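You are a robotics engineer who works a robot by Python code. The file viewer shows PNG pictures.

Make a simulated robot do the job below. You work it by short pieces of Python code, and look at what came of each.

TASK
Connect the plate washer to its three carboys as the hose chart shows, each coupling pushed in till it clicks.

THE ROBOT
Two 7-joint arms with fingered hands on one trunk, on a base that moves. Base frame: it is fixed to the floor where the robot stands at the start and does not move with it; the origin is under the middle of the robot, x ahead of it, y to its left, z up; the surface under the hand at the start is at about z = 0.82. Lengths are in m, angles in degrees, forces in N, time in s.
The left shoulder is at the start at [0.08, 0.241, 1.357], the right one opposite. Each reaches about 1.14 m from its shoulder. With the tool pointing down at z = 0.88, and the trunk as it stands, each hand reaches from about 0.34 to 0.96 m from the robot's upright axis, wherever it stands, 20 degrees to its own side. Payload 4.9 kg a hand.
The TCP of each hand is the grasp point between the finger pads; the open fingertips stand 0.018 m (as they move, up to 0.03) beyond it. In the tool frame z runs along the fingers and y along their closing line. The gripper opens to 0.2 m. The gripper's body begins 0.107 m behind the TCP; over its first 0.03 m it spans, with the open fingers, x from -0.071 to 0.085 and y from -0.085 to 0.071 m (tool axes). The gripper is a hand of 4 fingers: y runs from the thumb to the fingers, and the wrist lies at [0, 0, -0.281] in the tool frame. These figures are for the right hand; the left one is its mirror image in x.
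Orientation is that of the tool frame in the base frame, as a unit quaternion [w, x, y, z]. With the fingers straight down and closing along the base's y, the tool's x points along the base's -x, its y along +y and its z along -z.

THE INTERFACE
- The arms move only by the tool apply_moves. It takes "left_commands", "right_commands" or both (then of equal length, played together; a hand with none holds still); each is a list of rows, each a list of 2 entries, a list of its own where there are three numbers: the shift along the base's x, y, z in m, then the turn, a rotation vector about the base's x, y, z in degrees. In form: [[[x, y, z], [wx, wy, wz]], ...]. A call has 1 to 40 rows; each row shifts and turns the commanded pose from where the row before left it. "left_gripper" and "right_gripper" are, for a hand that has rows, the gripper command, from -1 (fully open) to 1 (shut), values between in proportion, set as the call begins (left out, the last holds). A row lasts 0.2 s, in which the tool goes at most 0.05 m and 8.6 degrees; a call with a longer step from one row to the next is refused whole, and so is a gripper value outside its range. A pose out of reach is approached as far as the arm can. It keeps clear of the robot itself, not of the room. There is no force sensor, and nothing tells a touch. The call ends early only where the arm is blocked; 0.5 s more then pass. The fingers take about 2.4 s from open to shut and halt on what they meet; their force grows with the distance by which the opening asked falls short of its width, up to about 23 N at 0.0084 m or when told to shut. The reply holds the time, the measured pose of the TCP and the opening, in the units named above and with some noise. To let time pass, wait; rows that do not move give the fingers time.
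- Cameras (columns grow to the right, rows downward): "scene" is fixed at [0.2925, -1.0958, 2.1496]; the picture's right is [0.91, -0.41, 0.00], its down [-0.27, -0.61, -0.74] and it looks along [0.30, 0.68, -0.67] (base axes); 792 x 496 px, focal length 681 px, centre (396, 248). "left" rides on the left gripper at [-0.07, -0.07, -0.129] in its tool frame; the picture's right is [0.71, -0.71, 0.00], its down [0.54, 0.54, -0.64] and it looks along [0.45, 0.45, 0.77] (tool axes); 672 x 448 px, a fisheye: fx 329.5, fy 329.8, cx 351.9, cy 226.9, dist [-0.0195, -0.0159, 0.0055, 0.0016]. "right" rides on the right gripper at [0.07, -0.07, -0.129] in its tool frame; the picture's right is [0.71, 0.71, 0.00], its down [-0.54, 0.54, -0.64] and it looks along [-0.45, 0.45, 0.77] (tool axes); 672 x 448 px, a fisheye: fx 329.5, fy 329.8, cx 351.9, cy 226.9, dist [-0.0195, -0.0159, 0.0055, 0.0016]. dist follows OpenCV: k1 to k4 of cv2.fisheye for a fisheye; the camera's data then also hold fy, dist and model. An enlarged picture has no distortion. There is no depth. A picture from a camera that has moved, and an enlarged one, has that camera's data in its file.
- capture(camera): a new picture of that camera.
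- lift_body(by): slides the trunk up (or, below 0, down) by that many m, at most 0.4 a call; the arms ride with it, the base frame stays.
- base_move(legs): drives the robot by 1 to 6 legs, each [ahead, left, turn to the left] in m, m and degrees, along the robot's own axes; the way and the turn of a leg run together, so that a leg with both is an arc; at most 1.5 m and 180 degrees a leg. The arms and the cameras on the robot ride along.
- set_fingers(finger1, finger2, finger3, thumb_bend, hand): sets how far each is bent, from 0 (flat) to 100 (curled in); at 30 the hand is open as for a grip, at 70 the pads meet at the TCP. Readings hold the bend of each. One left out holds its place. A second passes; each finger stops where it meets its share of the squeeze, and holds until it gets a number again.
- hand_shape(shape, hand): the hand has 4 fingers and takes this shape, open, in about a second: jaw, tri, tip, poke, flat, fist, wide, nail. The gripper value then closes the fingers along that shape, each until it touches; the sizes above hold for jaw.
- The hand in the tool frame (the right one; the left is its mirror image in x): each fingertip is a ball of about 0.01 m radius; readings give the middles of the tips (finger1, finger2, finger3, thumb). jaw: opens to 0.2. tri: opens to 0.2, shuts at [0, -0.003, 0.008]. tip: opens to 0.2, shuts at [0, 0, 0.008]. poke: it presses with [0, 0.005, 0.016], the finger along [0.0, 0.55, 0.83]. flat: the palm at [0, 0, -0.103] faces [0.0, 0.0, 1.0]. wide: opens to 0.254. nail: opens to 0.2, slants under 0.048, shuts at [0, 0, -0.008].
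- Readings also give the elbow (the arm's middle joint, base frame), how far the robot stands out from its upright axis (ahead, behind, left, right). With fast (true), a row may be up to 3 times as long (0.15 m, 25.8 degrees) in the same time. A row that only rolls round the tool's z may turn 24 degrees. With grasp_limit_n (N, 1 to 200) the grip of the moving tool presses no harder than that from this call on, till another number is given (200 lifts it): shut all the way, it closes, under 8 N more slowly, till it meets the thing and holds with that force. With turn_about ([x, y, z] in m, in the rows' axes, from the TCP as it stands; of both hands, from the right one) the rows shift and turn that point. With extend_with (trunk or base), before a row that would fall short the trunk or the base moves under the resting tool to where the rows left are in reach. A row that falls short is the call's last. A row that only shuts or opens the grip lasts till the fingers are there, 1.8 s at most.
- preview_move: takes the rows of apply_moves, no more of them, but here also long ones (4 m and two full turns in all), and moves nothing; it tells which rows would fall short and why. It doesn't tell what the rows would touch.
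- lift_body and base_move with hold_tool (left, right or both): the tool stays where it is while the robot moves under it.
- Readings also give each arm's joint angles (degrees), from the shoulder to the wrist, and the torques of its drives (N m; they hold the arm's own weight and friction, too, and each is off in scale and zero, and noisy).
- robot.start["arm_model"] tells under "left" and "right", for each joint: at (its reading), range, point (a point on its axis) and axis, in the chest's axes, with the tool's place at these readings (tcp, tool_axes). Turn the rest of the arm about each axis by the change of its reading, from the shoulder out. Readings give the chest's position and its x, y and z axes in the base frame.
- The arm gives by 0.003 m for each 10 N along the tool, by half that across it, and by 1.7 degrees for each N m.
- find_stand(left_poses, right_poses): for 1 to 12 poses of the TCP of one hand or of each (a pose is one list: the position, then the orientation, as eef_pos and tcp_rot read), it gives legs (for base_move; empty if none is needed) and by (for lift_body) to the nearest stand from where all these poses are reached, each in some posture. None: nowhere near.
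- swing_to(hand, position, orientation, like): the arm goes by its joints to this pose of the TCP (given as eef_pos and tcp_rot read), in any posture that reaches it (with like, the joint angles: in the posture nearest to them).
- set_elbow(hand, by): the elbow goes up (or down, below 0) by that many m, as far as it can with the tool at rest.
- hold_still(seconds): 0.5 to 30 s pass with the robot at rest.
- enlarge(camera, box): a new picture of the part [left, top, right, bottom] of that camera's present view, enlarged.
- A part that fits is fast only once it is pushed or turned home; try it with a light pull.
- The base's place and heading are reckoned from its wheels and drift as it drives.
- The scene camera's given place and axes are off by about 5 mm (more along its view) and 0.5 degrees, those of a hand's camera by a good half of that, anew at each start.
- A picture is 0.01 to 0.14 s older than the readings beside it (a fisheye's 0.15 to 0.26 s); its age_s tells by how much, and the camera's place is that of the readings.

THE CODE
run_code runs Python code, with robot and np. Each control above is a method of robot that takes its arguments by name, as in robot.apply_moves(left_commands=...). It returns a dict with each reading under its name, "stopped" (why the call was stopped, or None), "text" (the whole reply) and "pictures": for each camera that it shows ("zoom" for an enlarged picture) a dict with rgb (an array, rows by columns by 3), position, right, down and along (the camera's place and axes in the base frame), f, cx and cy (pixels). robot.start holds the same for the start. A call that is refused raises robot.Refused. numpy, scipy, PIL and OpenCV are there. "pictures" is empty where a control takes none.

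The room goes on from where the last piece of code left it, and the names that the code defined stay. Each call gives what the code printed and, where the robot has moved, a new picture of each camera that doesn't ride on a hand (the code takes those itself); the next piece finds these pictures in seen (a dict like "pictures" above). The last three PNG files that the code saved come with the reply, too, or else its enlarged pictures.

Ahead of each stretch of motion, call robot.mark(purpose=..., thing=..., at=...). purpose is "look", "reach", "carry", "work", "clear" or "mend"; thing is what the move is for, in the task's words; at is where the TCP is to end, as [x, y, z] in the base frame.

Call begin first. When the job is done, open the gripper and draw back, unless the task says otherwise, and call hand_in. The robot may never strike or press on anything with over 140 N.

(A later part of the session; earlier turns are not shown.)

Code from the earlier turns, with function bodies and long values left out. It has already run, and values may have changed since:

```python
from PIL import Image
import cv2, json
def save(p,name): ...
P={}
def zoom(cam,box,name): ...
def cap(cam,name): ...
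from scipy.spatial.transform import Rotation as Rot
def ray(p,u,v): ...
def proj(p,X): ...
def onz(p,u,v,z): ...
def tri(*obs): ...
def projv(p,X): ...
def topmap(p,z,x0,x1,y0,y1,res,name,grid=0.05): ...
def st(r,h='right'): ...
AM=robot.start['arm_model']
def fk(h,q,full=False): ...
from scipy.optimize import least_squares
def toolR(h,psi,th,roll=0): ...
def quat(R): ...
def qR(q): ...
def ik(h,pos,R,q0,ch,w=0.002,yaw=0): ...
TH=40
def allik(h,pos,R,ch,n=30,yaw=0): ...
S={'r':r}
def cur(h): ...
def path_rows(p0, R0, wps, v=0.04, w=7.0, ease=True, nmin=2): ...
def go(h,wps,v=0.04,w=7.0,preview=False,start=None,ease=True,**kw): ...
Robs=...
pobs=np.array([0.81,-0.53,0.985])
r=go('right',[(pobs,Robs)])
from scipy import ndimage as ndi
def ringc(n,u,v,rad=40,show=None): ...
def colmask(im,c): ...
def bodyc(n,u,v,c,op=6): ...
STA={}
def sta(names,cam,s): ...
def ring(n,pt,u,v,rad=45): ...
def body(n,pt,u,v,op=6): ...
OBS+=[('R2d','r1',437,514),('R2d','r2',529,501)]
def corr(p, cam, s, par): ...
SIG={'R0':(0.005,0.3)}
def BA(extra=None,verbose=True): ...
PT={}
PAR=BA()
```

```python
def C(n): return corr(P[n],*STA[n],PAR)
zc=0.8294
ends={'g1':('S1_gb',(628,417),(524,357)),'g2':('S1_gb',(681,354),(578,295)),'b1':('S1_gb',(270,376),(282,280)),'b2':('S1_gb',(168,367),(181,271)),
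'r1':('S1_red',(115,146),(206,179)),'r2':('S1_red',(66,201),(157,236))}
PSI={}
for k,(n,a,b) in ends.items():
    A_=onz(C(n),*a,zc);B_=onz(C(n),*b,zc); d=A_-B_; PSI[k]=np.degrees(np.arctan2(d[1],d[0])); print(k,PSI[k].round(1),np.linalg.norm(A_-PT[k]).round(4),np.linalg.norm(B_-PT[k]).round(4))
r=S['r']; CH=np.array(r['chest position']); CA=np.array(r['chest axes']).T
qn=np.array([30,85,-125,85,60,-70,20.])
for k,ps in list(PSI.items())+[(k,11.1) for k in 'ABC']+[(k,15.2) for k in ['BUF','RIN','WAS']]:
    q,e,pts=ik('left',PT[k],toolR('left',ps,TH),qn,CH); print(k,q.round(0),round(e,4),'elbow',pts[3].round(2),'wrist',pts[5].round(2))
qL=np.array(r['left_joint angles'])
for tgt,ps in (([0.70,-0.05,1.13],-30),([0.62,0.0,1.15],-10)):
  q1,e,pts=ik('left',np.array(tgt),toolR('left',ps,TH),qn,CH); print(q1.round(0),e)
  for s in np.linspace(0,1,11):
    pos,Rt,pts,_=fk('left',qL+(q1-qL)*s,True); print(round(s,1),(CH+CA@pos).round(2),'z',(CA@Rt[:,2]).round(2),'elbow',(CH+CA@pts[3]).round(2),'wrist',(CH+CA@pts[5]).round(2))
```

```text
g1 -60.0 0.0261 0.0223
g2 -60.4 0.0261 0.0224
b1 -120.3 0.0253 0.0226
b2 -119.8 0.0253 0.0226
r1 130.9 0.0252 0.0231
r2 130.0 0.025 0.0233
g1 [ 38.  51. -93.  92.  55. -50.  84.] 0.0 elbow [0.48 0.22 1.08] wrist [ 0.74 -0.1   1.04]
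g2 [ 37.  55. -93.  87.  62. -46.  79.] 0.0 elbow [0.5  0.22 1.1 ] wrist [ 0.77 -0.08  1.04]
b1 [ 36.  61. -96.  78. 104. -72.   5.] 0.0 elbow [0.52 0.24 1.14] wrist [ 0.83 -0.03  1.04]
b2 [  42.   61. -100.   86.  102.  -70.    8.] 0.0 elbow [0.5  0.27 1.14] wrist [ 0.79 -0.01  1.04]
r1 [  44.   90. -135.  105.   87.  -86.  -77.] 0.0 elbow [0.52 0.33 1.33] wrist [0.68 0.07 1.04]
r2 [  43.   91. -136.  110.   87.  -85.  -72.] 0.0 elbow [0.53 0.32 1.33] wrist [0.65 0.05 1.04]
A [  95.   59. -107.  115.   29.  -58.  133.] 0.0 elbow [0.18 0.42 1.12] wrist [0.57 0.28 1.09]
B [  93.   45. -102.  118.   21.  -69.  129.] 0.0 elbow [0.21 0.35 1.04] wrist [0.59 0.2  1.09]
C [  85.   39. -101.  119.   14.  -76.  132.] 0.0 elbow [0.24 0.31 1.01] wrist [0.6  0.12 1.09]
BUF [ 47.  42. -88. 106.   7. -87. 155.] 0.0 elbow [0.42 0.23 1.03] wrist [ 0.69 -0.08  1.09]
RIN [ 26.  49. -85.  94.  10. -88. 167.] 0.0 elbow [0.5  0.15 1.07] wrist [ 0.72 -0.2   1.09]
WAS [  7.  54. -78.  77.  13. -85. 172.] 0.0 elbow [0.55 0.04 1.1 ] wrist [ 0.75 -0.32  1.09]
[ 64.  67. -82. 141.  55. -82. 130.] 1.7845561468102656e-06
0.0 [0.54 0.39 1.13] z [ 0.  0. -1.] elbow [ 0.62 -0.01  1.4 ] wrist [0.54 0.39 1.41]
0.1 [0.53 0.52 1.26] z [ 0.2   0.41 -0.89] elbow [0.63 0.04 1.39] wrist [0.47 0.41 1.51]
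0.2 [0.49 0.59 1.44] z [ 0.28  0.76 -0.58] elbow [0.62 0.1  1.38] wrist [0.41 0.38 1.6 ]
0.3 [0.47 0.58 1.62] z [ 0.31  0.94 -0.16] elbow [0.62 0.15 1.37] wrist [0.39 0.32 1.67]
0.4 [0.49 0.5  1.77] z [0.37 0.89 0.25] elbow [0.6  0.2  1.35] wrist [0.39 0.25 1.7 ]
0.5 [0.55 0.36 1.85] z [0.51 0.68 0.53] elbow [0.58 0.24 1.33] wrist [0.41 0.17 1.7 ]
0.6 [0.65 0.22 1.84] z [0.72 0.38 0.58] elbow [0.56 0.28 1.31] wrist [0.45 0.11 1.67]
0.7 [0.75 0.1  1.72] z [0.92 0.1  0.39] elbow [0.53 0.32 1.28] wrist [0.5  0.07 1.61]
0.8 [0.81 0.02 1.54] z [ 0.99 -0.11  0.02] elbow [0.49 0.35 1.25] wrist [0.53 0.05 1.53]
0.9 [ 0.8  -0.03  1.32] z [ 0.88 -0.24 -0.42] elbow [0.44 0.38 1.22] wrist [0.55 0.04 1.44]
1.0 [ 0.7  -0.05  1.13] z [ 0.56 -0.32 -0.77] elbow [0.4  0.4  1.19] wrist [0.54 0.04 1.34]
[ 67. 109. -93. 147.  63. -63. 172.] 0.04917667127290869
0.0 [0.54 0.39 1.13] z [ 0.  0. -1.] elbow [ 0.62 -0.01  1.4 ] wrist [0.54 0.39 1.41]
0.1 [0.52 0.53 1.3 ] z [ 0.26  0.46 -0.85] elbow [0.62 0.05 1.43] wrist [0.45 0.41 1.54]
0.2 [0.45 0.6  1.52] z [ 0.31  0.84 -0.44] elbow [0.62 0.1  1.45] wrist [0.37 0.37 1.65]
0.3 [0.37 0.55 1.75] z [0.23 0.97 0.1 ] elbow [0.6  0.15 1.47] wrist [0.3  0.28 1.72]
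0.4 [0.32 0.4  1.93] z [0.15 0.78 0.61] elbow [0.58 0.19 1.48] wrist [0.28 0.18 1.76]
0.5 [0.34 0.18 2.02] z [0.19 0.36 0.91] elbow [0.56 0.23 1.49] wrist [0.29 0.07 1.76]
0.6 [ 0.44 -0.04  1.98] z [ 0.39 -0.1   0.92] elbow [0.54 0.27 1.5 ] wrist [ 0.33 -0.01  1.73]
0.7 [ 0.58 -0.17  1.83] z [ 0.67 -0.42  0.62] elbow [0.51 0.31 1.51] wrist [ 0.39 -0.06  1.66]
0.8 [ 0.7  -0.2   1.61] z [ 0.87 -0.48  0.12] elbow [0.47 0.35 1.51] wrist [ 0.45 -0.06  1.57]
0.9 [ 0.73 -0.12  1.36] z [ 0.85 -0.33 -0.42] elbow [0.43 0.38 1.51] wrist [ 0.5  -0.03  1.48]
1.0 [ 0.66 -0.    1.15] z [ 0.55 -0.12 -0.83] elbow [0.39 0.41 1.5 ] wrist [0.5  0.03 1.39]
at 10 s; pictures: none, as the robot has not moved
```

```python
def ik3(h,pos,R,q0,j3,ch=None):
    ch=CH if ch is None else ch
    q0=np.array(q0,float); q0[2]=j3; idx=[0,1,3,4,5,6]
    def mk(x):
        q=q0.copy(); q[idx]=x; return q
    def f(x):
        p,Rt=fk(h,mk(x)); return np.r_[(ch+CA@p-pos)*10,Rot.from_matrix(CA@Rt@R.T).as_rotvec()*3]
    s=least_squares(f,q0[idx]); q=mk(s.x); return q,np.linalg.norm(s.fun),(CA@fk(h,q,True)[2].T).T+ch
for k,ps in [('WAS',15.2),('RIN',15.2),('BUF',15.2),('A',11),('g2',-52),('b1',-120),('r1',131)]:
    q=np.array([30,55,-90,90,20,-80,150. if ps>0 and ps<90 else 0]); print(k)
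    for j3 in (-70,-90,-105,-120,-135):
        q,e,pts=ik3('left',PT[k],toolR('left',ps,TH),q,j3); print('  ',q.round(0),round(e,4),pts[3].round(2))
```

```text
WAS
   [  5.  49. -70.  77.   7. -86. 166.] 0.0 [0.53 0.03 1.08]
   [  8.  63. -90.  77.  23. -83. 181.] 0.0 [0.58 0.05 1.15]
   [   6.   74. -105.   77.   36.  -76.  192.] 0.0 [0.61 0.05 1.23]
   [   2.   85. -120.   77.   48.  -68.  201.] 0.0 [0.62 0.02 1.3 ]
   [  -5.   94. -135.   77.   59.  -58.  210.] 0.0 [ 0.62 -0.03  1.36]
RIN
   [ 23.  38. -70.  94.  -0. -89. 154.] 0.0 [0.46 0.11 1.01]
   [ 27.  54. -90.  94.  15. -87. 172.] 0.0 [0.52 0.17 1.1 ]
   [  24.   70. -105.   94.   28.  -80.  188.] 0.0 [0.58 0.17 1.2 ]
   [  18.   85. -120.   94.   39.  -71.  203.] 0.0 [0.61 0.14 1.3 ]
   [   9.   97. -135.   94.   48.  -60.  216.] 0.0 [0.63 0.08 1.38]
BUF
   [ 41.  26. -70. 106.  -4. -87. 137.] 0.0 [0.36 0.15 0.96]
   [ 47.  44. -90. 106.   8. -86. 157.] 0.0 [0.42 0.24 1.04]
   [  43.   64. -105.  106.   21.  -81.  178.] 0.0 [0.5  0.28 1.15]
   [  35.   83. -120.  106.   31.  -71.  199.] 0.0 [0.56 0.26 1.29]
   [  24.   97. -135.  106.   37.  -60.  216.] 0.0 [0.6  0.2  1.39]
A
   [ 94.  13. -70. 115.  18. -79.  84.] 0.0 [0.21 0.16 0.93]
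   [102.  30. -90. 115.  24. -73. 102.] 0.0 [0.18 0.27 0.97]
   [  97.   55. -105.  115.   29.  -60.  129.] 0.0 [0.18 0.4  1.1 ]
   [  86.   80. -120.  115.   26.  -47.  160.] 0.0 [0.25 0.47 1.26]
   [  73.   97. -135.  115.   15.  -38.  192.] 0.0 [0.34 0.46 1.38]
g2
   [ 33.  34. -70.  90.  42. -62.  77.] 0.0 [0.42 0.15 1.  ]
   [ 37.  50. -90.  90.  49. -50.  91.] 0.0 [0.48 0.21 1.07]
   [  35.   65. -105.   90.   54.  -37.  105.] 0.0 [0.53 0.24 1.16]
   [  29.   79. -120.   90.   52.  -24.  125.] 0.0 [0.58 0.22 1.25]
   [  20.   91. -135.   90.   30.  -13.  164.] 0.0 [0.61 0.16 1.34]
b1
   [ 33.  43. -70.  78.  80. -91.   6.] 0.0 [0.47 0.18 1.04]
   [ 37.  57. -90.  78.  97. -76.   6.] 0.0 [0.5  0.23 1.11]
   [  35.   69. -105.   78.  114.  -64.    3.] 0.0 [0.54 0.24 1.19]
   [  30.   80. -120.   78.  134.  -53.   -6.] 0.0 [0.58 0.23 1.26]
   [  23.   89. -135.   78.  158.  -46.  -20.] 0.0 [0.6  0.18 1.33]
r1
   [  62.   18.  -70.  105.  -17. -139. -147.] 0.0 [0.29 0.15 0.94]
   [  69.   34.  -90.  105.   16. -139. -119.] 0.0 [0.31 0.26 0.99]
   [  65.   55. -105.  105.   50. -127.  -94.] 0.0 [0.37 0.35 1.09]
   [  56.   75. -120.  105.   72. -106.  -81.] 0.0 [0.45 0.37 1.23]
   [  44.   91. -135.  105.   87.  -85.  -77.] 0.0 [0.52 0.33 1.33]
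at 10 s; pictures: none, as the robot has not moved
```

```python
tgt=np.array([0.72,-0.12,1.14]); Rt=toolR('left',-50,TH)
q1,e,pts=ik('left',tgt,Rt,np.array([45,60,-90,110,50,-70,90.]),CH); print(q1.round(0),e,pts[3])
robot.mark(purpose='reach',thing='green hose coupling',at=tgt.tolist())
r=robot.set_fingers(hand='left',finger1=100); S['r']=r
try:
    r=robot.swing_to(hand='left',position=tgt.tolist(),orientation=quat(Rt),like=q1.tolist()); S['r']=r
    print(r['text'])
except robot.Refused as ex: print('refused',ex)
cap('left','L2'); cap('right','R3')
```

```text
[ 56.  64. -75. 132.  65. -80. 108.] 1.0411230183473361e-07 [0.4414 0.3518 1.1693]
refused it found no way there; nothing moved
at 12 s; pictures: scene, L2.png, R3.png
```

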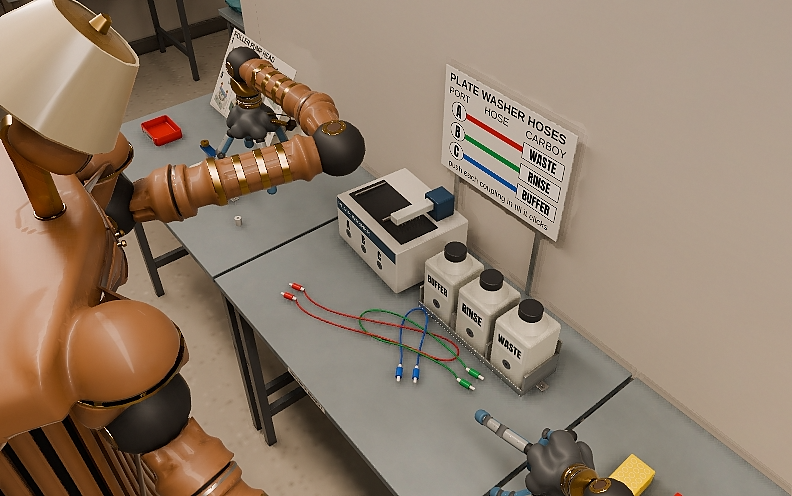

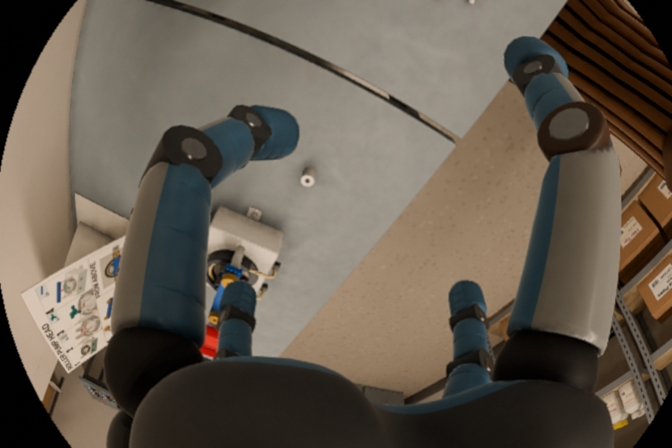

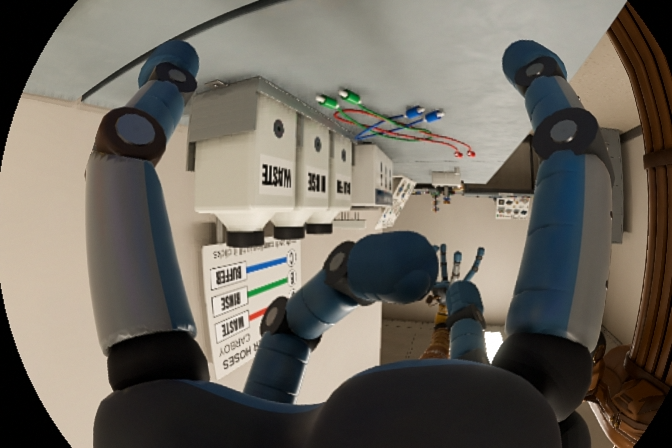

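```python
r=S['r']; qL=np.array(r['left_joint angles']); rgL=np.array(AM['left']['range'])
def seginfo(qa,qb,n=9):
    out=[]
    for s in np.linspace(0,1,n):
        pos,Rt_,pts,_=fk('left',qa+(qb-qa)*s,True); out.append(np.r_[CH+CA@pos,CH+CA@pts[3],CH+CA@pts[5],CA@Rt_[:,2]])
    out=np.array(out); a,b=out[0,:3],out[-1,:3]; d=b-a; t=np.clip((out[:,:3]-a)@d/(d@d),0,1)
    dev=np.linalg.norm(out[:,:3]-a-t[:,None]*d,axis=1); sink=min(a[2],b[2])-out[:,2]
    return out,dev,sink
tgt=np.array([0.76,-0.16,1.02]); Rt=toolR('left',-50,TH)
q1,e,pts=ik3('left',tgt,Rt,np.array([45,60,-90,110,50,-70,90.]),-70); print(q1.round(0),e,pts[3])
def cost(qv):
    res=[]
    for qa,qb in ((qL,qv),(qv,q1)):
        o,dev,sink=seginfo(qa,qb)
        res+=list(dev*3)+list(np.maximum(dev-0.13,0)*50)+list(np.maximum(sink-0.01,0)*50)+list(np.radians(qb-qa)*0.2)
        res+=list(np.maximum(0.40-o[:,3],0)*20)
    o=seginfo(qL,qv)[0]; res+=[max(1.10-o[-1,2],0)*50,max(o[-1,0]-0.76,0)*30,(o[-1,2]-1.1)*1]
    return np.array(res)
s=least_squares(cost,np.array([15,40,0,120,-10,-100,40.]),bounds=(rgL[:,0]+8,rgL[:,1]-8)); qv=s.x; print(qv.round(0),s.cost)
for qa,qb in ((qL,qv),(qv,q1)):
    o,dev,sink=seginfo(qa,qb); print(np.c_[o,dev,sink].round(2))
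```

```text
[ 48.  36. -70. 123.  45. -88.  89.] 6.010718038566139e-09 [0.3942 0.2183 1.0067]
[  43.   52.   33.   76.   70. -107.   36.] 0.965458273572262
[[ 0.54  0.39  1.13  0.62 -0.01  1.4   0.54  0.39  1.41  0.    0.   -1.
   0.    0.  ]
 [ 0.61  0.5   1.17  0.63  0.04  1.37  0.53  0.44  1.43  0.27  0.21 -0.94
   0.05 -0.04]
 [ 0.67  0.58  1.23  0.63  0.09  1.33  0.53  0.48  1.45  0.49  0.36 -0.8
   0.08 -0.1 ]
 [ 0.72  0.63  1.29  0.61  0.14  1.29  0.53  0.51  1.46  0.67  0.4  -0.62
   0.09 -0.16]
 [ 0.77  0.64  1.33  0.59  0.19  1.25  0.54  0.55  1.46  0.82  0.33 -0.47
   0.11 -0.2 ]
 [ 0.8   0.63  1.34  0.56  0.23  1.22  0.54  0.58  1.44  0.92  0.17 -0.34
   0.11 -0.21]
 [ 0.81  0.6   1.33  0.52  0.27  1.18  0.54  0.62  1.4   0.97 -0.05 -0.25
   0.09 -0.21]
 [ 0.8   0.57  1.31  0.48  0.29  1.14  0.53  0.65  1.35  0.95 -0.28 -0.15
   0.05 -0.18]
 [ 0.76  0.54  1.28  0.44  0.31  1.11  0.52  0.68  1.28  0.88 -0.48 -0.01
   0.   -0.15]]
[[ 0.76  0.54  1.28  0.44  0.31  1.11  0.52  0.68  1.28  0.88 -0.48 -0.01
   0.   -0.26]
 [ 0.81  0.49  1.27  0.44  0.3   1.1   0.57  0.63  1.33  0.85 -0.49 -0.2
   0.05 -0.25]
 [ 0.85  0.42  1.25  0.43  0.3   1.09  0.62  0.55  1.36  0.8  -0.48 -0.37
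   0.08 -0.23]
 [ 0.88  0.34  1.22  0.43  0.28  1.08  0.67  0.47  1.37  0.74 -0.46 -0.5
   0.12 -0.2 ]
 [ 0.89  0.25  1.19  0.43  0.27  1.07  0.7   0.37  1.36  0.67 -0.43 -0.6
   0.13 -0.17]
 [ 0.89  0.15  1.15  0.42  0.26  1.05  0.72  0.27  1.34  0.61 -0.42 -0.67
   0.13 -0.13]
 [ 0.87  0.04  1.1   0.41  0.25  1.04  0.72  0.16  1.31  0.55 -0.42 -0.72
   0.11 -0.08]
 [ 0.83 -0.06  1.06  0.41  0.23  1.02  0.69  0.07  1.27  0.49 -0.45 -0.75
   0.07 -0.04]
 [ 0.76 -0.16  1.02  0.39  0.22  1.01  0.64 -0.02  1.23  0.41 -0.49 -0.77
   0.    0.  ]]
at 12 s; pictures: none, as the robot has not moved
```

```python
def prev(h,wps):
    p,R=cur(h); rows=[]
    for p1,R1 in wps:
        rows.append([(np.array(p1)-p).tolist(),np.degrees(Rot.from_matrix(R1@R.T).as_rotvec()).tolist()]); p,R=np.array(p1),R1
    rr=robot.preview_move(**{h+'_commands':rows}); print(rr['text']); return rr
SY={'A':11.1,'B':11.1,'C':11.1,'BUF':15.2,'RIN':15.2,'WAS':15.2}
def uvec(ps): return np.array([np.cos(np.radians(ps)),np.sin(np.radians(ps)),0])
def sockpose(k,back=0.02): return (PT[k]-back*uvec(SY[k]),toolR('left',SY[k],TH))
def pickpose(k,up=0): return (PT[k]+[0,0,up],toolR('left',PSI[k],TH))
pre=(np.array([0.76,-0.16,1.02]),toolR('left',-50,TH))
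prev('left',[pre,pickpose('g2'),sockpose('RIN'),pickpose('g1'),sockpose('B'),pickpose('b1'),sockpose('BUF'),pickpose('b2'),sockpose('C')])
prev('left',[sockpose('C'),pickpose('r2'),sockpose('WAS'),pickpose('r1'),sockpose('A')])
for k,ps in [('WAS',15.2),('RIN',15.2),('BUF',15.2),('A',11),('g2',-52),('b1',-120),('r1',131),('r2',130)]:
    q=np.array([-45,80,120,90,-50,-50,150. if ps>90 else 0]); print(k)
    for j3 in (145,135,120,105,90,75):
        q,e,pts=ik3('left',PT[k],toolR('left',ps,TH),q,j3); print('  ',q.round(0),round(e,4),pts[3].round(2))
```

```text
every row is in reach
left fingertips at the last pose, as now bent (base frame): [[0.795, 0.161, 0.893], [0.744, 0.263, 0.869], [0.682, 0.139, 0.799], [0.786, 0.047, 0.869]]
every row is in reach
left fingertips at the last pose, as now bent (base frame): [[0.764, 0.318, 0.893], [0.713, 0.42, 0.87], [0.651, 0.296, 0.799], [0.755, 0.204, 0.87]]
WAS
   [-54.  98. 145.  77. -18.   7.  -4.] 0.0 [ 0.46 -0.31  1.39]
   [-59.  94. 135.  77.  46.   9. -59.] 0.0 [ 0.43 -0.33  1.36]
   [-66.  85. 120.  77.  81.  20. -81.] 0.0 [ 0.39 -0.35  1.3 ]
   [-71.  74. 105.  77.  97.  33. -81.] 0.0 [ 0.36 -0.35  1.23]
   [-72.  63.  90.  77. 108.  45. -77.] 0.0 [ 0.34 -0.33  1.15]
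   [-71.  52.  75.  77. 118.  55. -71.] 0.0 [ 0.34 -0.29  1.09]
RIN
   [-51. 102. 145.  94.   6. -10. -32.] 0.0 [ 0.48 -0.29  1.42]
   [-57.  97. 135.  94. -35. -12.  17.] 0.0 [ 0.45 -0.32  1.38]
   [-66.  85. 120.  94. -56. -24.  53.] 0.0 [ 0.39 -0.35  1.3 ]
   [-73.  70. 105.  94. -57. -39.  72.] 0.0 [ 0.34 -0.35  1.2 ]
   [-75.  54.  90.  94. -52. -53.  86.] 0.0 [ 0.32 -0.3   1.1 ]
   [-73.  41.  75.  94. -45. -63.  97.] 0.0 [ 0.31 -0.24  1.03]
BUF
   [-43. 104. 145. 106.  -4. -24. -30.] 0.0 [ 0.52 -0.25  1.43]
   [-51.  97. 135. 106. -19. -27.  -5.] 0.0 [ 0.48 -0.29  1.39]
   [-62.  83. 120. 106. -35. -36.  29.] 0.0 [ 0.42 -0.33  1.28]
   [-70.  64. 105. 106. -39. -49.  55.] 0.0 [ 0.35 -0.32  1.15]
   [-73.  44.  90. 106. -36. -63.  76.] 0.0 [ 0.31 -0.25  1.04]
   [-70.  29.  75. 106. -31. -71.  90.] 0.0 [ 0.3  -0.16  0.97]
A
   [ -1. 104. 145. 115. -29. -56. -48.] 0.0 [0.62 0.05 1.44]
   [-10.  97. 135. 115. -29. -62. -35.] 0.0 [ 0.63 -0.01  1.38]
   [-23.  80. 120. 115. -24. -72. -13.] 0.0 [ 0.6  -0.1   1.26]
   [-34.  55. 105. 115. -14. -82.  14.] 0.0 [ 0.5  -0.13  1.1 ]
   [-39.  30.  90. 115.  -1. -86.  42.] 0.0 [ 0.38 -0.07  0.97]
   [-34.  16.  75. 115.   6. -85.  57.] 0.0 [ 0.31 -0.    0.93]
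g2
   [-40.  96. 145.  90. -48. -53. -43.] 0.0 [ 0.54 -0.23  1.38]
   [-46.  91. 135.  90. -43. -60. -35.] 0.0 [ 0.51 -0.26  1.34]
   [-55.  79. 120.  90. -34. -70. -22.] 0.0 [ 0.46 -0.3   1.25]
   [-62.  65. 105.  90. -23. -78.  -7.] 0.0 [ 0.41 -0.29  1.16]
   [-64.  50.  90.  90. -10. -83.   9.] 0.0 [ 0.37 -0.25  1.07]
   [-62.  38.  75.  90.   0. -84.  22.] 0.0 [ 0.35 -0.19  1.01]
b1
   [-29.  94. 145.  78. -97. -76. -75.] 0.0 [ 0.59 -0.15  1.36]
   [-34.  89. 135.  78. -88. -84. -75.] 0.0 [ 0.57 -0.19  1.33]
   [-42.  80. 120.  78. -73. -97. -73.] 0.0 [ 0.53 -0.22  1.26]
   [ -47.   69.  105.   78.  -56. -109.  -67.] 0.0 [ 0.49 -0.23  1.19]
   [ -48.   57.   90.   78.  -37. -119.  -58.] 0.0 [ 0.46 -0.21  1.11]
   [ -47.   46.   75.   78.  -18. -124.  -46.] 0.0 [ 0.44 -0.17  1.06]
r1
   [ -27.   98.  145.  105. -159.  -32.  210.] 0.0 [ 0.59 -0.14  1.39]
   [ -36.   91.  135.  105. -136.  -38.  192.] 0.0 [ 0.56 -0.2   1.33]
   [ -48.   75.  120.  105. -111.  -56.  177.] 0.0 [ 0.5  -0.25  1.23]
   [-57.  55. 105. 105. -92. -79. 172.] 0.0 [ 0.41 -0.24  1.09]
   [ -61.   34.   90.  105.  -76. -101.  174.] 0.0 [ 0.34 -0.16  0.99]
   [ -57.   21.   75.  105.  -64. -115.  179.] 0.0 [ 0.31 -0.08  0.94]
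r2
   [ -32.   98.  145.  110. -152.  -29.  206.] 0.0 [ 0.57 -0.18  1.38]
   [ -41.   90.  135.  110. -129.  -38.  188.] 0.0 [ 0.54 -0.23  1.33]
   [ -55.   73.  120.  110. -105.  -59.  174.] 0.0 [ 0.45 -0.28  1.2 ]
   [-66.  48. 105. 110. -86. -86. 172.] 0.0 [ 0.35 -0.24  1.05]
   [ -72.   24.   90.  110.  -68. -112.  178.] 0.0 [ 0.28 -0.12  0.95]
   [ -66.   11.   75.  110.  -56. -124.  185.] 0.0 [ 0.26 -0.04  0.92]
at 12 s; pictures: scene
```

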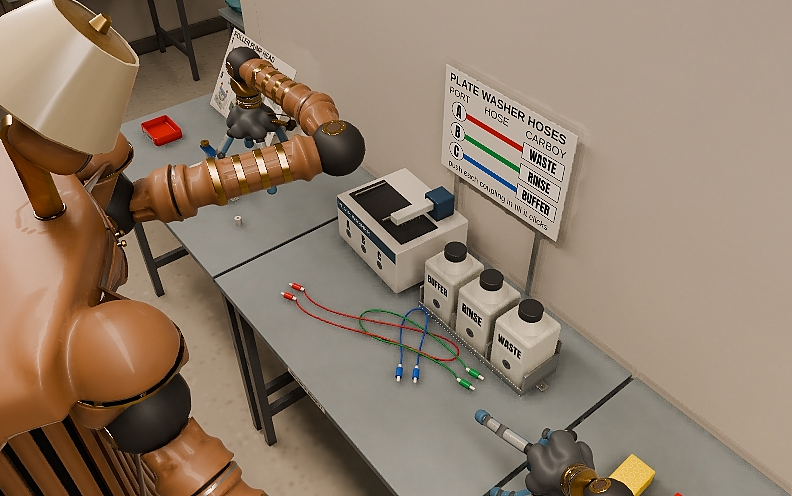

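```python
w1=(np.array([0.75,-0.17,1.00]),toolR('left',-45,TH))
robot.mark(purpose='reach',thing='green hose coupling',at=w1[0].tolist())
r=go('left',[(np.array([0.66,0.08,1.07]),toolR('left',-20,24)),w1]); st(r,'left'); print(r['left_elbow'],r['chest position'])
cap('left','L3'); cap('right','R4')
```

```text
t 15.8 stop None pos [0.7481, -0.1691, 0.999] q [0.316, 0.359, 0.869, -0.129] open 0.1153 bend [100.0, 30.0, 30.0, 32.0]
 tips [[0.0257, 0.0003, -0.0575], [-0.0007, 0.1101, 0.0079], [0.1094, 0.0006, 0.0079], [-0.0003, -0.1095, 0.0082]] J [-66.0, 93.8, 113.6, 126.0, -40.4, -83.8, -26.0]
[0.3959, -0.3537, 1.3714] [0.1059, -0.2068, 1.359]
at 16 s; pictures: scene, L3.png, R4.png
```

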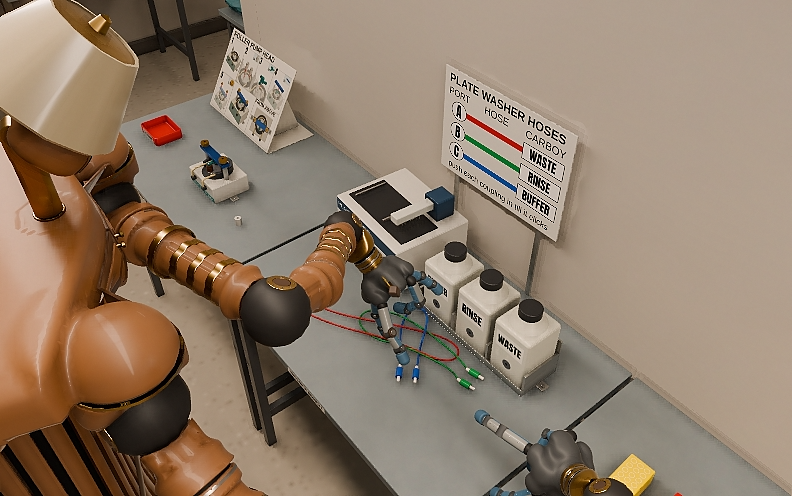

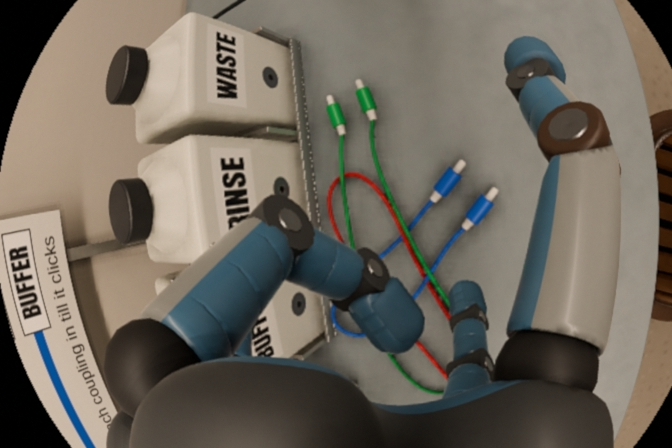

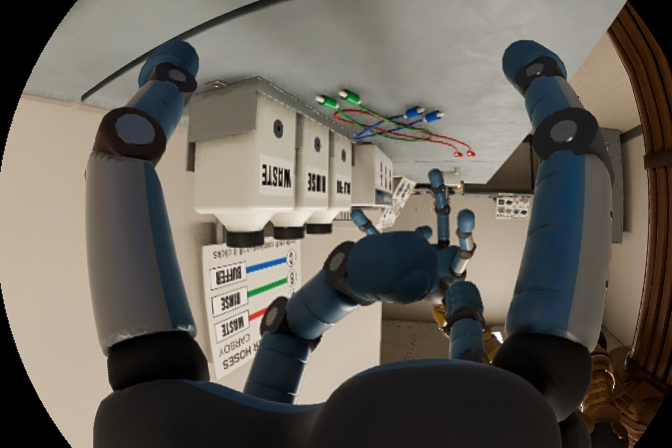

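```python
zoom('left',[240,50,400,210],'L3a'); zoom('left',[400,130,520,250],'L3b'); zoom('left',[260,270,340,340],'L3c')
print(P['R4']['position'],P['R4']['along'])
robot.mark(purpose='reach',thing='green hose coupling',at=PT['g2'].tolist())
r=robot.set_fingers(hand='left',finger3=88,finger2=65,thumb_bend=65); S['r']=r; st(r,'left')
for i in range(6):
    b0=r['left_bend']; r=robot.hold_still(seconds=0.5); S['r']=r; print(r['left_bend'],r['left_fingertips'])
    if np.abs(np.array(b0)-r['left_bend']).max()<2: break
cap('left','L4')
zoom('scene',[345,245,465,365],'t2')
Image.fromarray(np.hstack([P['L3a']['rgb'],P['L3b']['rgb']])).save('u1.png')
```

```text
[ 0.7968 -0.6898  0.9834] [0.0731 0.9959 0.0543]
t 17.1 stop None pos [0.748, -0.1689, 0.999] q [0.316, 0.359, 0.869, -0.129] open 0.0678 bend [100.0, 45.0, 45.0, 62.0]
 tips [[0.0257, 0.0003, -0.0575], [0.0006, 0.0691, 0.0151], [0.069, 0.0004, 0.0151], [0.0004, -0.0378, 0.0125]] J [-66.0, 93.8, 113.6, 126.0, -40.4, -83.9, -26.1]
[100.0, 54.0, 54.0, 65.0] [[0.0257, 0.0003, -0.0575], [-0.0002, 0.048, 0.0127], [0.0478, 0.0001, 0.0131], [-0.0007, -0.0223, 0.0084]]
[100.0, 60.0, 63.0, 65.0] [[0.0257, 0.0003, -0.0575], [0.0005, 0.0329, 0.0111], [0.0278, -0.0004, 0.0066], [-0.0007, -0.0223, 0.0084]]
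[100.0, 65.0, 73.0, 65.0] [[0.0257, 0.0003, -0.0575], [0.0002, 0.0237, 0.0078], [0.0083, 0.0002, -0.0022], [-0.0007, -0.0223, 0.0084]]
[100.0, 65.0, 81.0, 68.0] [[0.0257, 0.0003, -0.0575], [0.0002, 0.0237, 0.0078], [-0.006, -0.0002, -0.0151], [-0.0007, -0.0223, 0.0084]]
[100.0, 65.0, 85.0, 66.0] [[0.0252, -0.0002, -0.058], [0.0002, 0.0237, 0.0078], [-0.0156, 0.0, -0.0231], [0.0004, -0.0174, 0.0038]]
[100.0, 65.0, 86.0, 66.0] [[0.0252, -0.0002, -0.058], [0.0002, 0.0237, 0.0078], [-0.0165, 0.0001, -0.0247], [0.0006, -0.0177, 0.004]]
at 20 s; pictures: scene, L4.png, t2.png, u1.png
```

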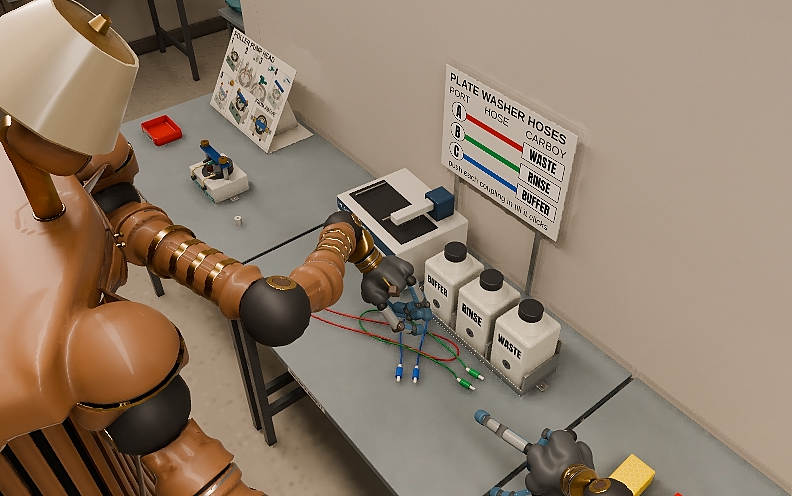

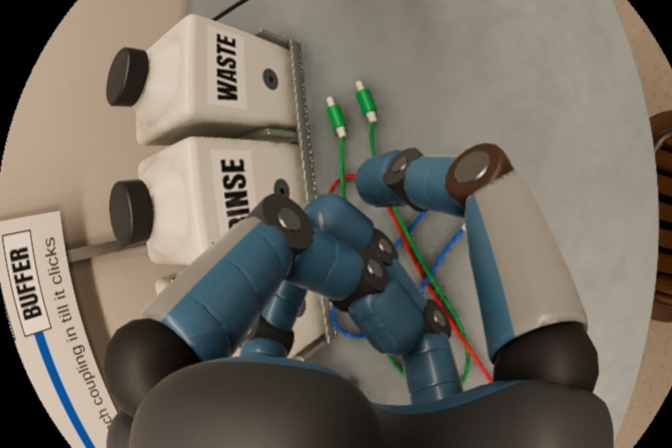

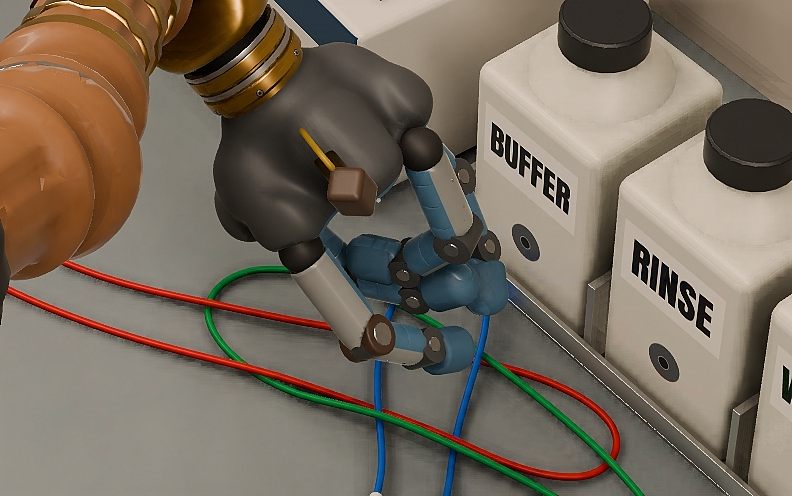

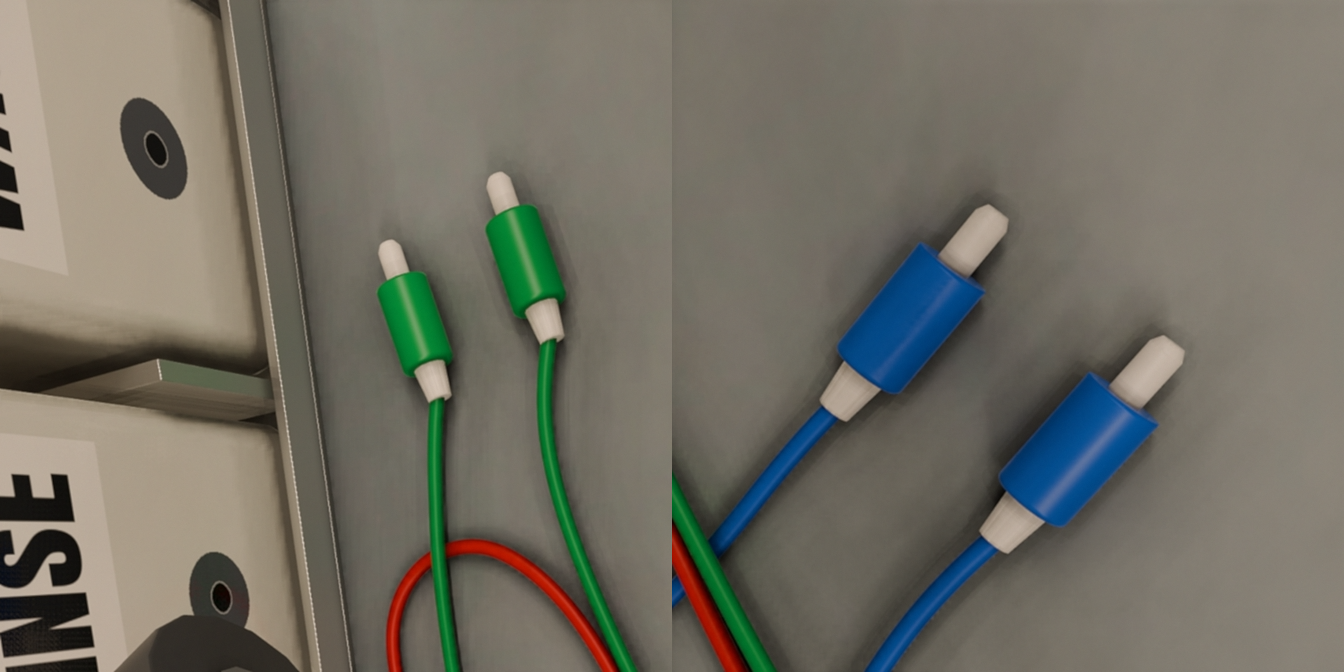

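```python
sta(['L3a','L3b','L3c'],'left','L3')
ring('L3a','WAS',154,148,70)
c=ringc('L3c',0,0) if False else None
print(proj(P['L3c'],PT['BUF']))
u,v=proj(P['L3c'],PT['BUF']); c=ringc('L3c',u,v,150); print(c); OBS.append(('L3c','BUF',c[0],c[1]))
body('L3a','g1',525,262,14); body('L3a','g2',415,325,14); body('L3b','b1',240,318,16); body('L3b','b2',406,448,16)
PAR=BA()
pL,RL=cur('left')
def totool(X,pose=None):
    p_,R_=pose or cur('left'); return R_.T@(X-p_)
def rayplane(p,u,v,ax,val):
    o,d=ray(p,u,v); o=totool(o); d=RL.T@d; return o+d*(val-o[ax])/d[ax]
l4=corr(P['L4'],'left',None,PAR)
print('thumb PIP',rayplane(l4,478,164,0,-0.012),'DIP',rayplane(l4,401,163,0,-0.011))
print('f1 PIP',rayplane(l4,289,218,1,-0.012),'DIP',rayplane(l4,374,270,1,-0.011))
print('f3 PIP',rayplane(l4,437,315,1,-0.012),'DIP',rayplane(l4,384,246,1,-0.011))
s2=corr(P['t2'],'scene',None,PAR)
print('thumb PIP',totool(tri((l4,478,164),(s2,381,337))[0]),'base',rayplane(s2,300,252,0,0),'f2 PIP',rayplane(s2,463,176,0,-0.012),'f2 DIP',rayplane(s2,490,245,0,-0.011))
p=C('L3b')
for nm,(a,b) in {'dia':((250,244),(312,292)),'len':((250,244),(168,350)),'stemd':((280,232),(310,253)),'stem':((323,210),(281,268))}.items(): print(nm,np.linalg.norm(onz(p,*a,zc)-onz(p,*b,zc)))
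```

```text
[329.8506 313.8997]
(np.float64(341.9457592571623), np.float64(314.83790057751105), 17662)
L3a g1 [ 524.9  260.6 5960. ]
L3a g2 [ 414.4  323.5 5263.5]
L3b b1 [  236.7   319.3 11324.5]
L3b b2 [  403.8   450.5 12442.5]
scene [-3.5583 -1.1005  2.7586] [-0.1833 -0.5229 -0.4761]
right [ 0.4858  1.6278 -1.1468] [ 0.1166  0.1893 -0.1071]
left [-0.3409 -0.0512  0.958 ] [-0.0653 -0.0656  0.1372]
L3 [ 0.0443  0.0123 -0.0425] [ 0.022  -0.0046 -0.0167]
R0 [ 0.2308 -5.0827 -0.4007] [0.0176 0.0456 0.0784]
R1 [0.0287 0.1242 0.1248] [ 0.0537 -0.0295  0.0489]
R2 [-0.0207 -0.1264  0.0518] [-0.0669  0.0019 -0.0425]
A [0.7484 0.3129 0.8767] [('S1_ports', 0.1), ('R2b', 0.1)]
B [0.7639 0.2348 0.8764] [('S1_ports', 0.2), ('r0z', 0.2), ('R2b', 0.1)]
BUF [ 0.8587 -0.0334  0.8766] [('S2_carb', 0.2), ('r0z2', 0.1), ('R1z', 0.2), ('R2a', 0.1), ('L3c', 0.1)]
C [0.7792 0.1566 0.8766] [('S1_ports', 0.2), ('r0z', 0.1), ('R2b', 0.1)]
RIN [ 0.8915 -0.1534  0.8765] [('S2_carb', 0.1), ('r0z2', 0.1), ('R1z', 0.1), ('R2a', 0.0)]
WAS [ 0.9244 -0.2734  0.8763] [('S2_carb', 0.0), ('r0z2', 0.1), ('R1z', 0.2), ('R2a', 0.2), ('L3a', 0.1)]
b1 [ 0.7339 -0.1824  0.8296] [('S1_gb', 0.1), ('r0x3', 0.3), ('R1z', 0.1), ('R2d', 0.7), ('L3b', 0.2)]
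b2 [ 0.6989 -0.1624  0.8295] [('S1_gb', 0.1), ('r0x3', 0.3), ('R1z', 0.1), ('R2d', 0.7), ('L3b', 0.1)]
g1 [ 0.8291 -0.2555  0.8296] [('S1_gb', 0.2), ('r0z2', 0.2), ('R1z', 0.1), ('R2c', 0.7), ('L3a', 0.2)]
g2 [ 0.863  -0.2369  0.8295] [('S1_gb', 0.2), ('r0z2', 0.2), ('R1z', 0.2), ('R2c', 0.4), ('L3a', 0.2)]
r1 [0.5585 0.2108 0.8298] [('S1_red', 0.2), ('R2d', 0.2)]
r2 [0.5282 0.1862 0.8295] [('S1_red', 0.4), ('R2d', 0.4)]
thumb PIP [-0.012  -0.0649 -0.0476] DIP [-0.011  -0.0391 -0.0139]
f1 PIP [-0.0393 -0.012  -0.0502] DIP [ 0.0008 -0.011  -0.0451]
f3 PIP [ 0.0413 -0.012  -0.0476] DIP [ 0.0086 -0.011  -0.0261]
thumb PIP [-0.0098 -0.0648 -0.0446] base [-0.     -0.0596 -0.1063] f2 PIP [-0.012   0.0587 -0.0463] f2 DIP [-0.011   0.0411 -0.0094]
dia 0.015117352288159278
len 0.02564764472854948
stemd 0.007008698185244642
stem 0.012966934244520957
at 20 s; pictures: none, as the robot has not moved
```

```python
robot.mark(purpose='reach',thing='green hose coupling',at=PT['g1'].tolist())
r=robot.set_fingers(hand='left',finger2=63,thumb_bend=67); S['r']=r; st(r,'left'); print(r['text'][:200])
cap('left','L5'); zoom('left',[290,110,530,290],'t1'); zoom('scene',[365,265,445,345],'t2')
```

```text
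t 21.4 stop None pos [0.748, -0.1689, 0.999] q [0.316, 0.359, 0.869, -0.129] open 0.0486 bend [100.0, 63.0, 86.0, 70.0]
 tips [[0.0252, -0.0002, -0.058], [-0.0006, 0.0279, 0.0082], [-0.0165, 0.0001, -0.0247], [0.0003, -0.0105, -0.0005]] J [-66.0, 93.8, 113.6, 126.0, -40.4, -83.9, -26.1]
clock: 21.4
left_eef_pos: [0.748, -0.1689, 0.999]
left_tcp_rot: [0.316, 0.359, 0.869, -0.129]
left_opening: 0.0486
left_shape: fingers
left_bend: [100.0, 63.0, 86.0, 70.0]
left_fingertips: [[0.0252, -
at 21 s; pictures: scene, L5.png, t1.png, t2.png
```

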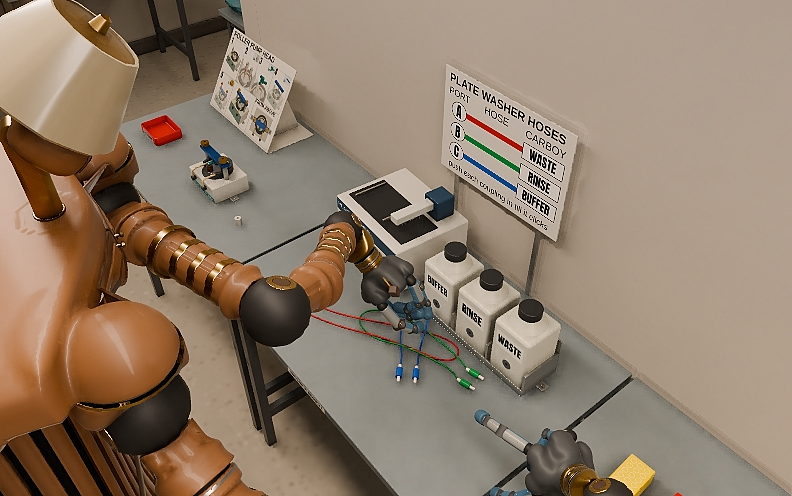

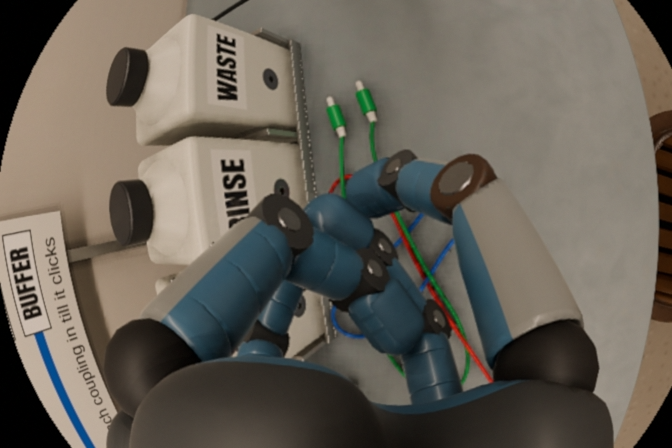

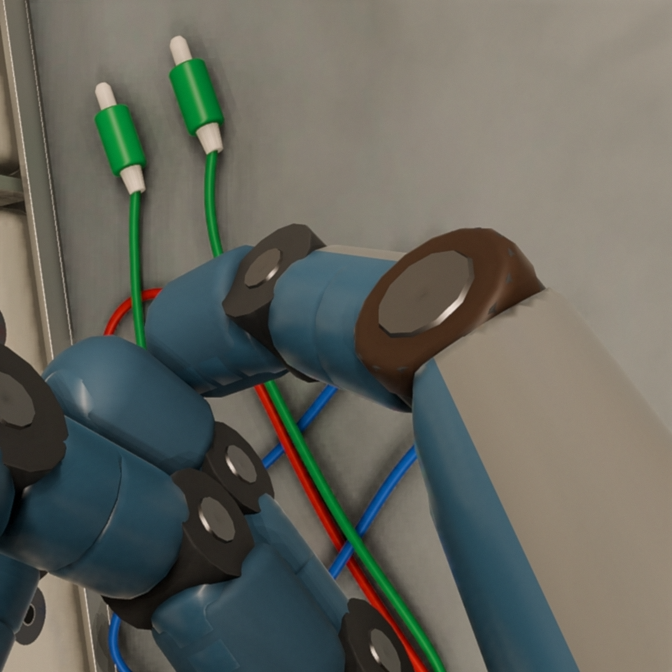

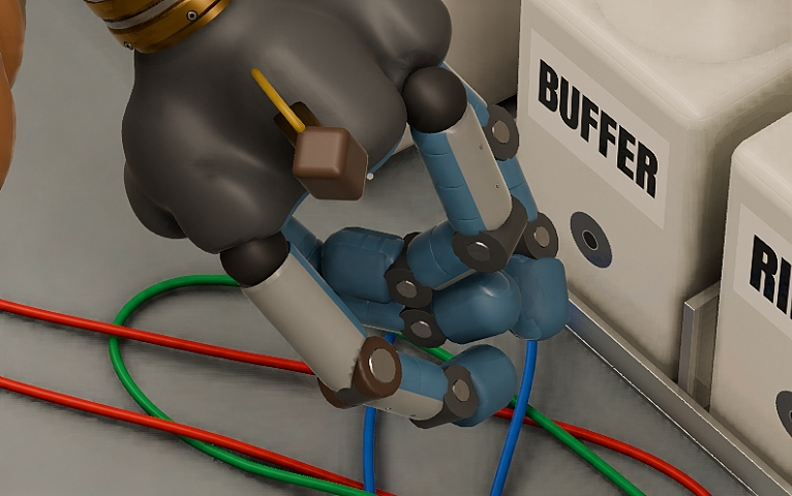

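```python
EZ=np.array([0,0,1.])
def lvec(ps): return uvec(ps+90)
def pinchR(ps,th=TH,tilt=9.0): return toolR('left',ps,th)@Rot.from_euler('x',-tilt,degrees=True).as_matrix()
def grasp_pose(cen,ps,lat2=0.0185,h2=0.0033,s=-0.003,dyaw=0,tilt=9.0,th=TH):
    R=pinchR(ps+dyaw,th,tilt); t2=np.array(S['r']['left_fingertips'][1])
    w=np.array(cen)+s*uvec(ps)+lat2*lvec(ps+dyaw)+h2*EZ
    return w-R@t2,R
def tipsW(pose=None):
    p_,R_=pose or cur('left'); return p_+np.array(S['r']['left_fingertips'])@R_.T
def relto(X,cen,ps): d=np.atleast_2d(X)-cen; return np.round(np.c_[d@uvec(ps),d@lvec(ps),d[:,2]]*1000,1)
gp=grasp_pose(PT['g1'],PSI['g1']); print(relto(tipsW(gp),PT['g1'],PSI['g1']))
pre=(gp[0]+0.035*EZ+0.002*lvec(PSI['g1']),gp[1])
robot.mark(purpose='reach',thing='green hose coupling',at=gp[0].tolist())
r=go('left',[pre],v=0.035); st(r,'left'); print(pre[0])
print(relto(tipsW(),PT['g1'],PSI['g1']))
cap('left','L6'); zoom('left',[270,100,430,260],'L6a'); zoom('right',[300,70,400,170],'R6a')
Image.fromarray(np.hstack([P['L6a']['rgb'],P['R6a']['rgb']])).save('u1.png')
```

```text
[[-62.  -19.6  33.4]
 [ -3.   18.5   3.3]
 [ -8.9 -14.1  35.1]
 [ -5.4 -20.8   4.7]]
t 24.0 stop None pos [0.8195, -0.2536, 0.8713] q [0.333, 0.445, 0.824, -0.11] open 0.0453 bend [100.0, 63.0, 86.0, 68.0]
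 tips [[0.0252, -0.0002, -0.058], [-0.0006, 0.0279, 0.0082], [-0.0165, 0.0001, -0.0247], [0.0002, -0.0058, -0.0031]] J [-64.7, 83.0, 119.7, 103.8, -30.6, -71.2, -29.4]
[ 0.8189 -0.2546  0.8703]
[[-62.7 -16.4  69.1]
 [ -3.5  21.5  39.1]
 [ -9.7 -11.   71. ]
 [ -8.  -13.5  43.3]]
at 24 s; pictures: scene, L6a.png, R6a.png, u1.png
```

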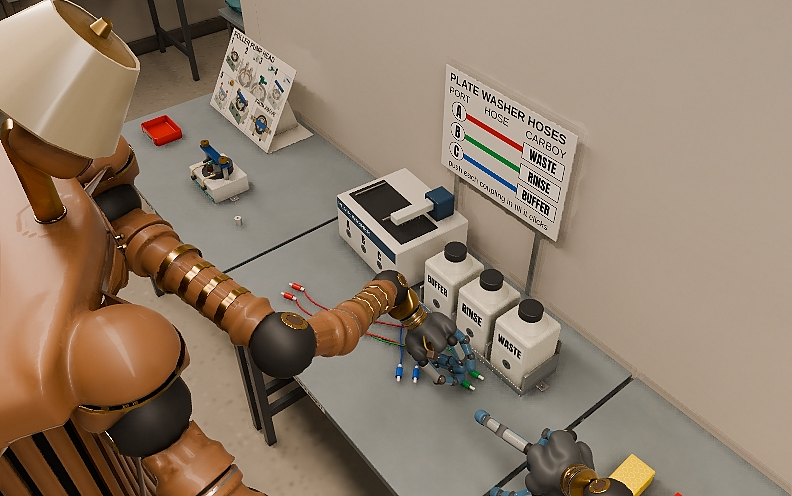

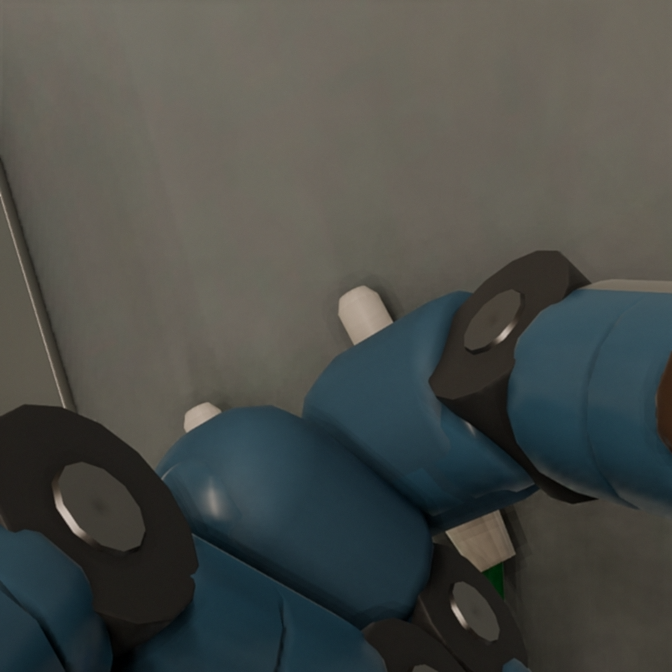

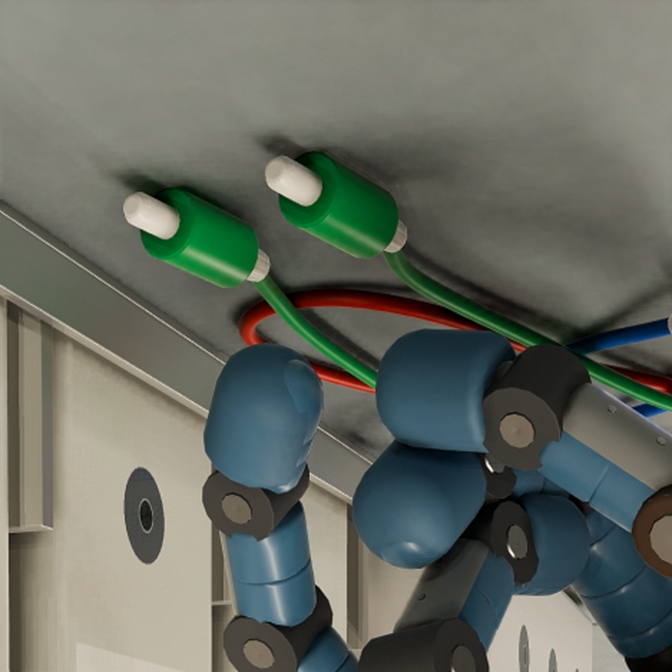

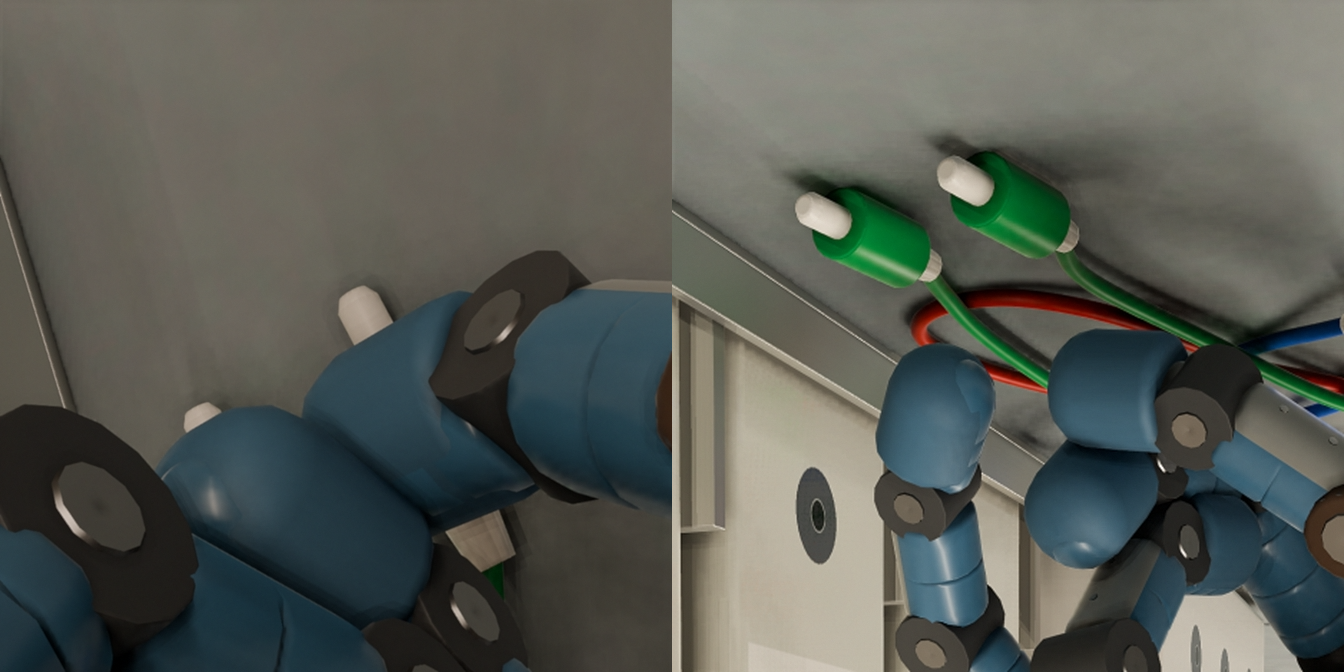

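```python
r=robot.set_fingers(hand='left',thumb_bend=63); S['r']=r; print(r['clock'],r['left_bend'],r['left_fingertips'][3])
for i in range(3):
    r=robot.hold_still(seconds=0.5); S['r']=r; print(r['clock'],r['left_bend'],r['left_fingertips'][1:])
cap('left','L7'); zoom('right',[320,70,440,190],'R7a')
Image.fromarray(np.vstack([P['L6']['rgb'],P['L7']['rgb']])).save('u1.png')
```

```text
25.3 [100.0, 63.0, 86.0, 68.0] [0.0003, -0.0177, -0.0009]
25.8 [100.0, 63.0, 86.0, 64.0] [[-0.0006, 0.0279, 0.0082], [-0.0165, 0.0001, -0.0247], [-0.0005, -0.0178, -0.0034]]
26.3 [100.0, 63.0, 86.0, 64.0] [[-0.0006, 0.0279, 0.0082], [-0.0165, 0.0001, -0.0247], [-0.0005, -0.016, -0.0064]]
26.8 [100.0, 63.0, 86.0, 64.0] [[-0.0006, 0.0279, 0.0082], [-0.0165, 0.0001, -0.0247], [0.0002, -0.0157, -0.0053]]
at 27 s; pictures: scene, L7.png, R7a.png, u1.png
```

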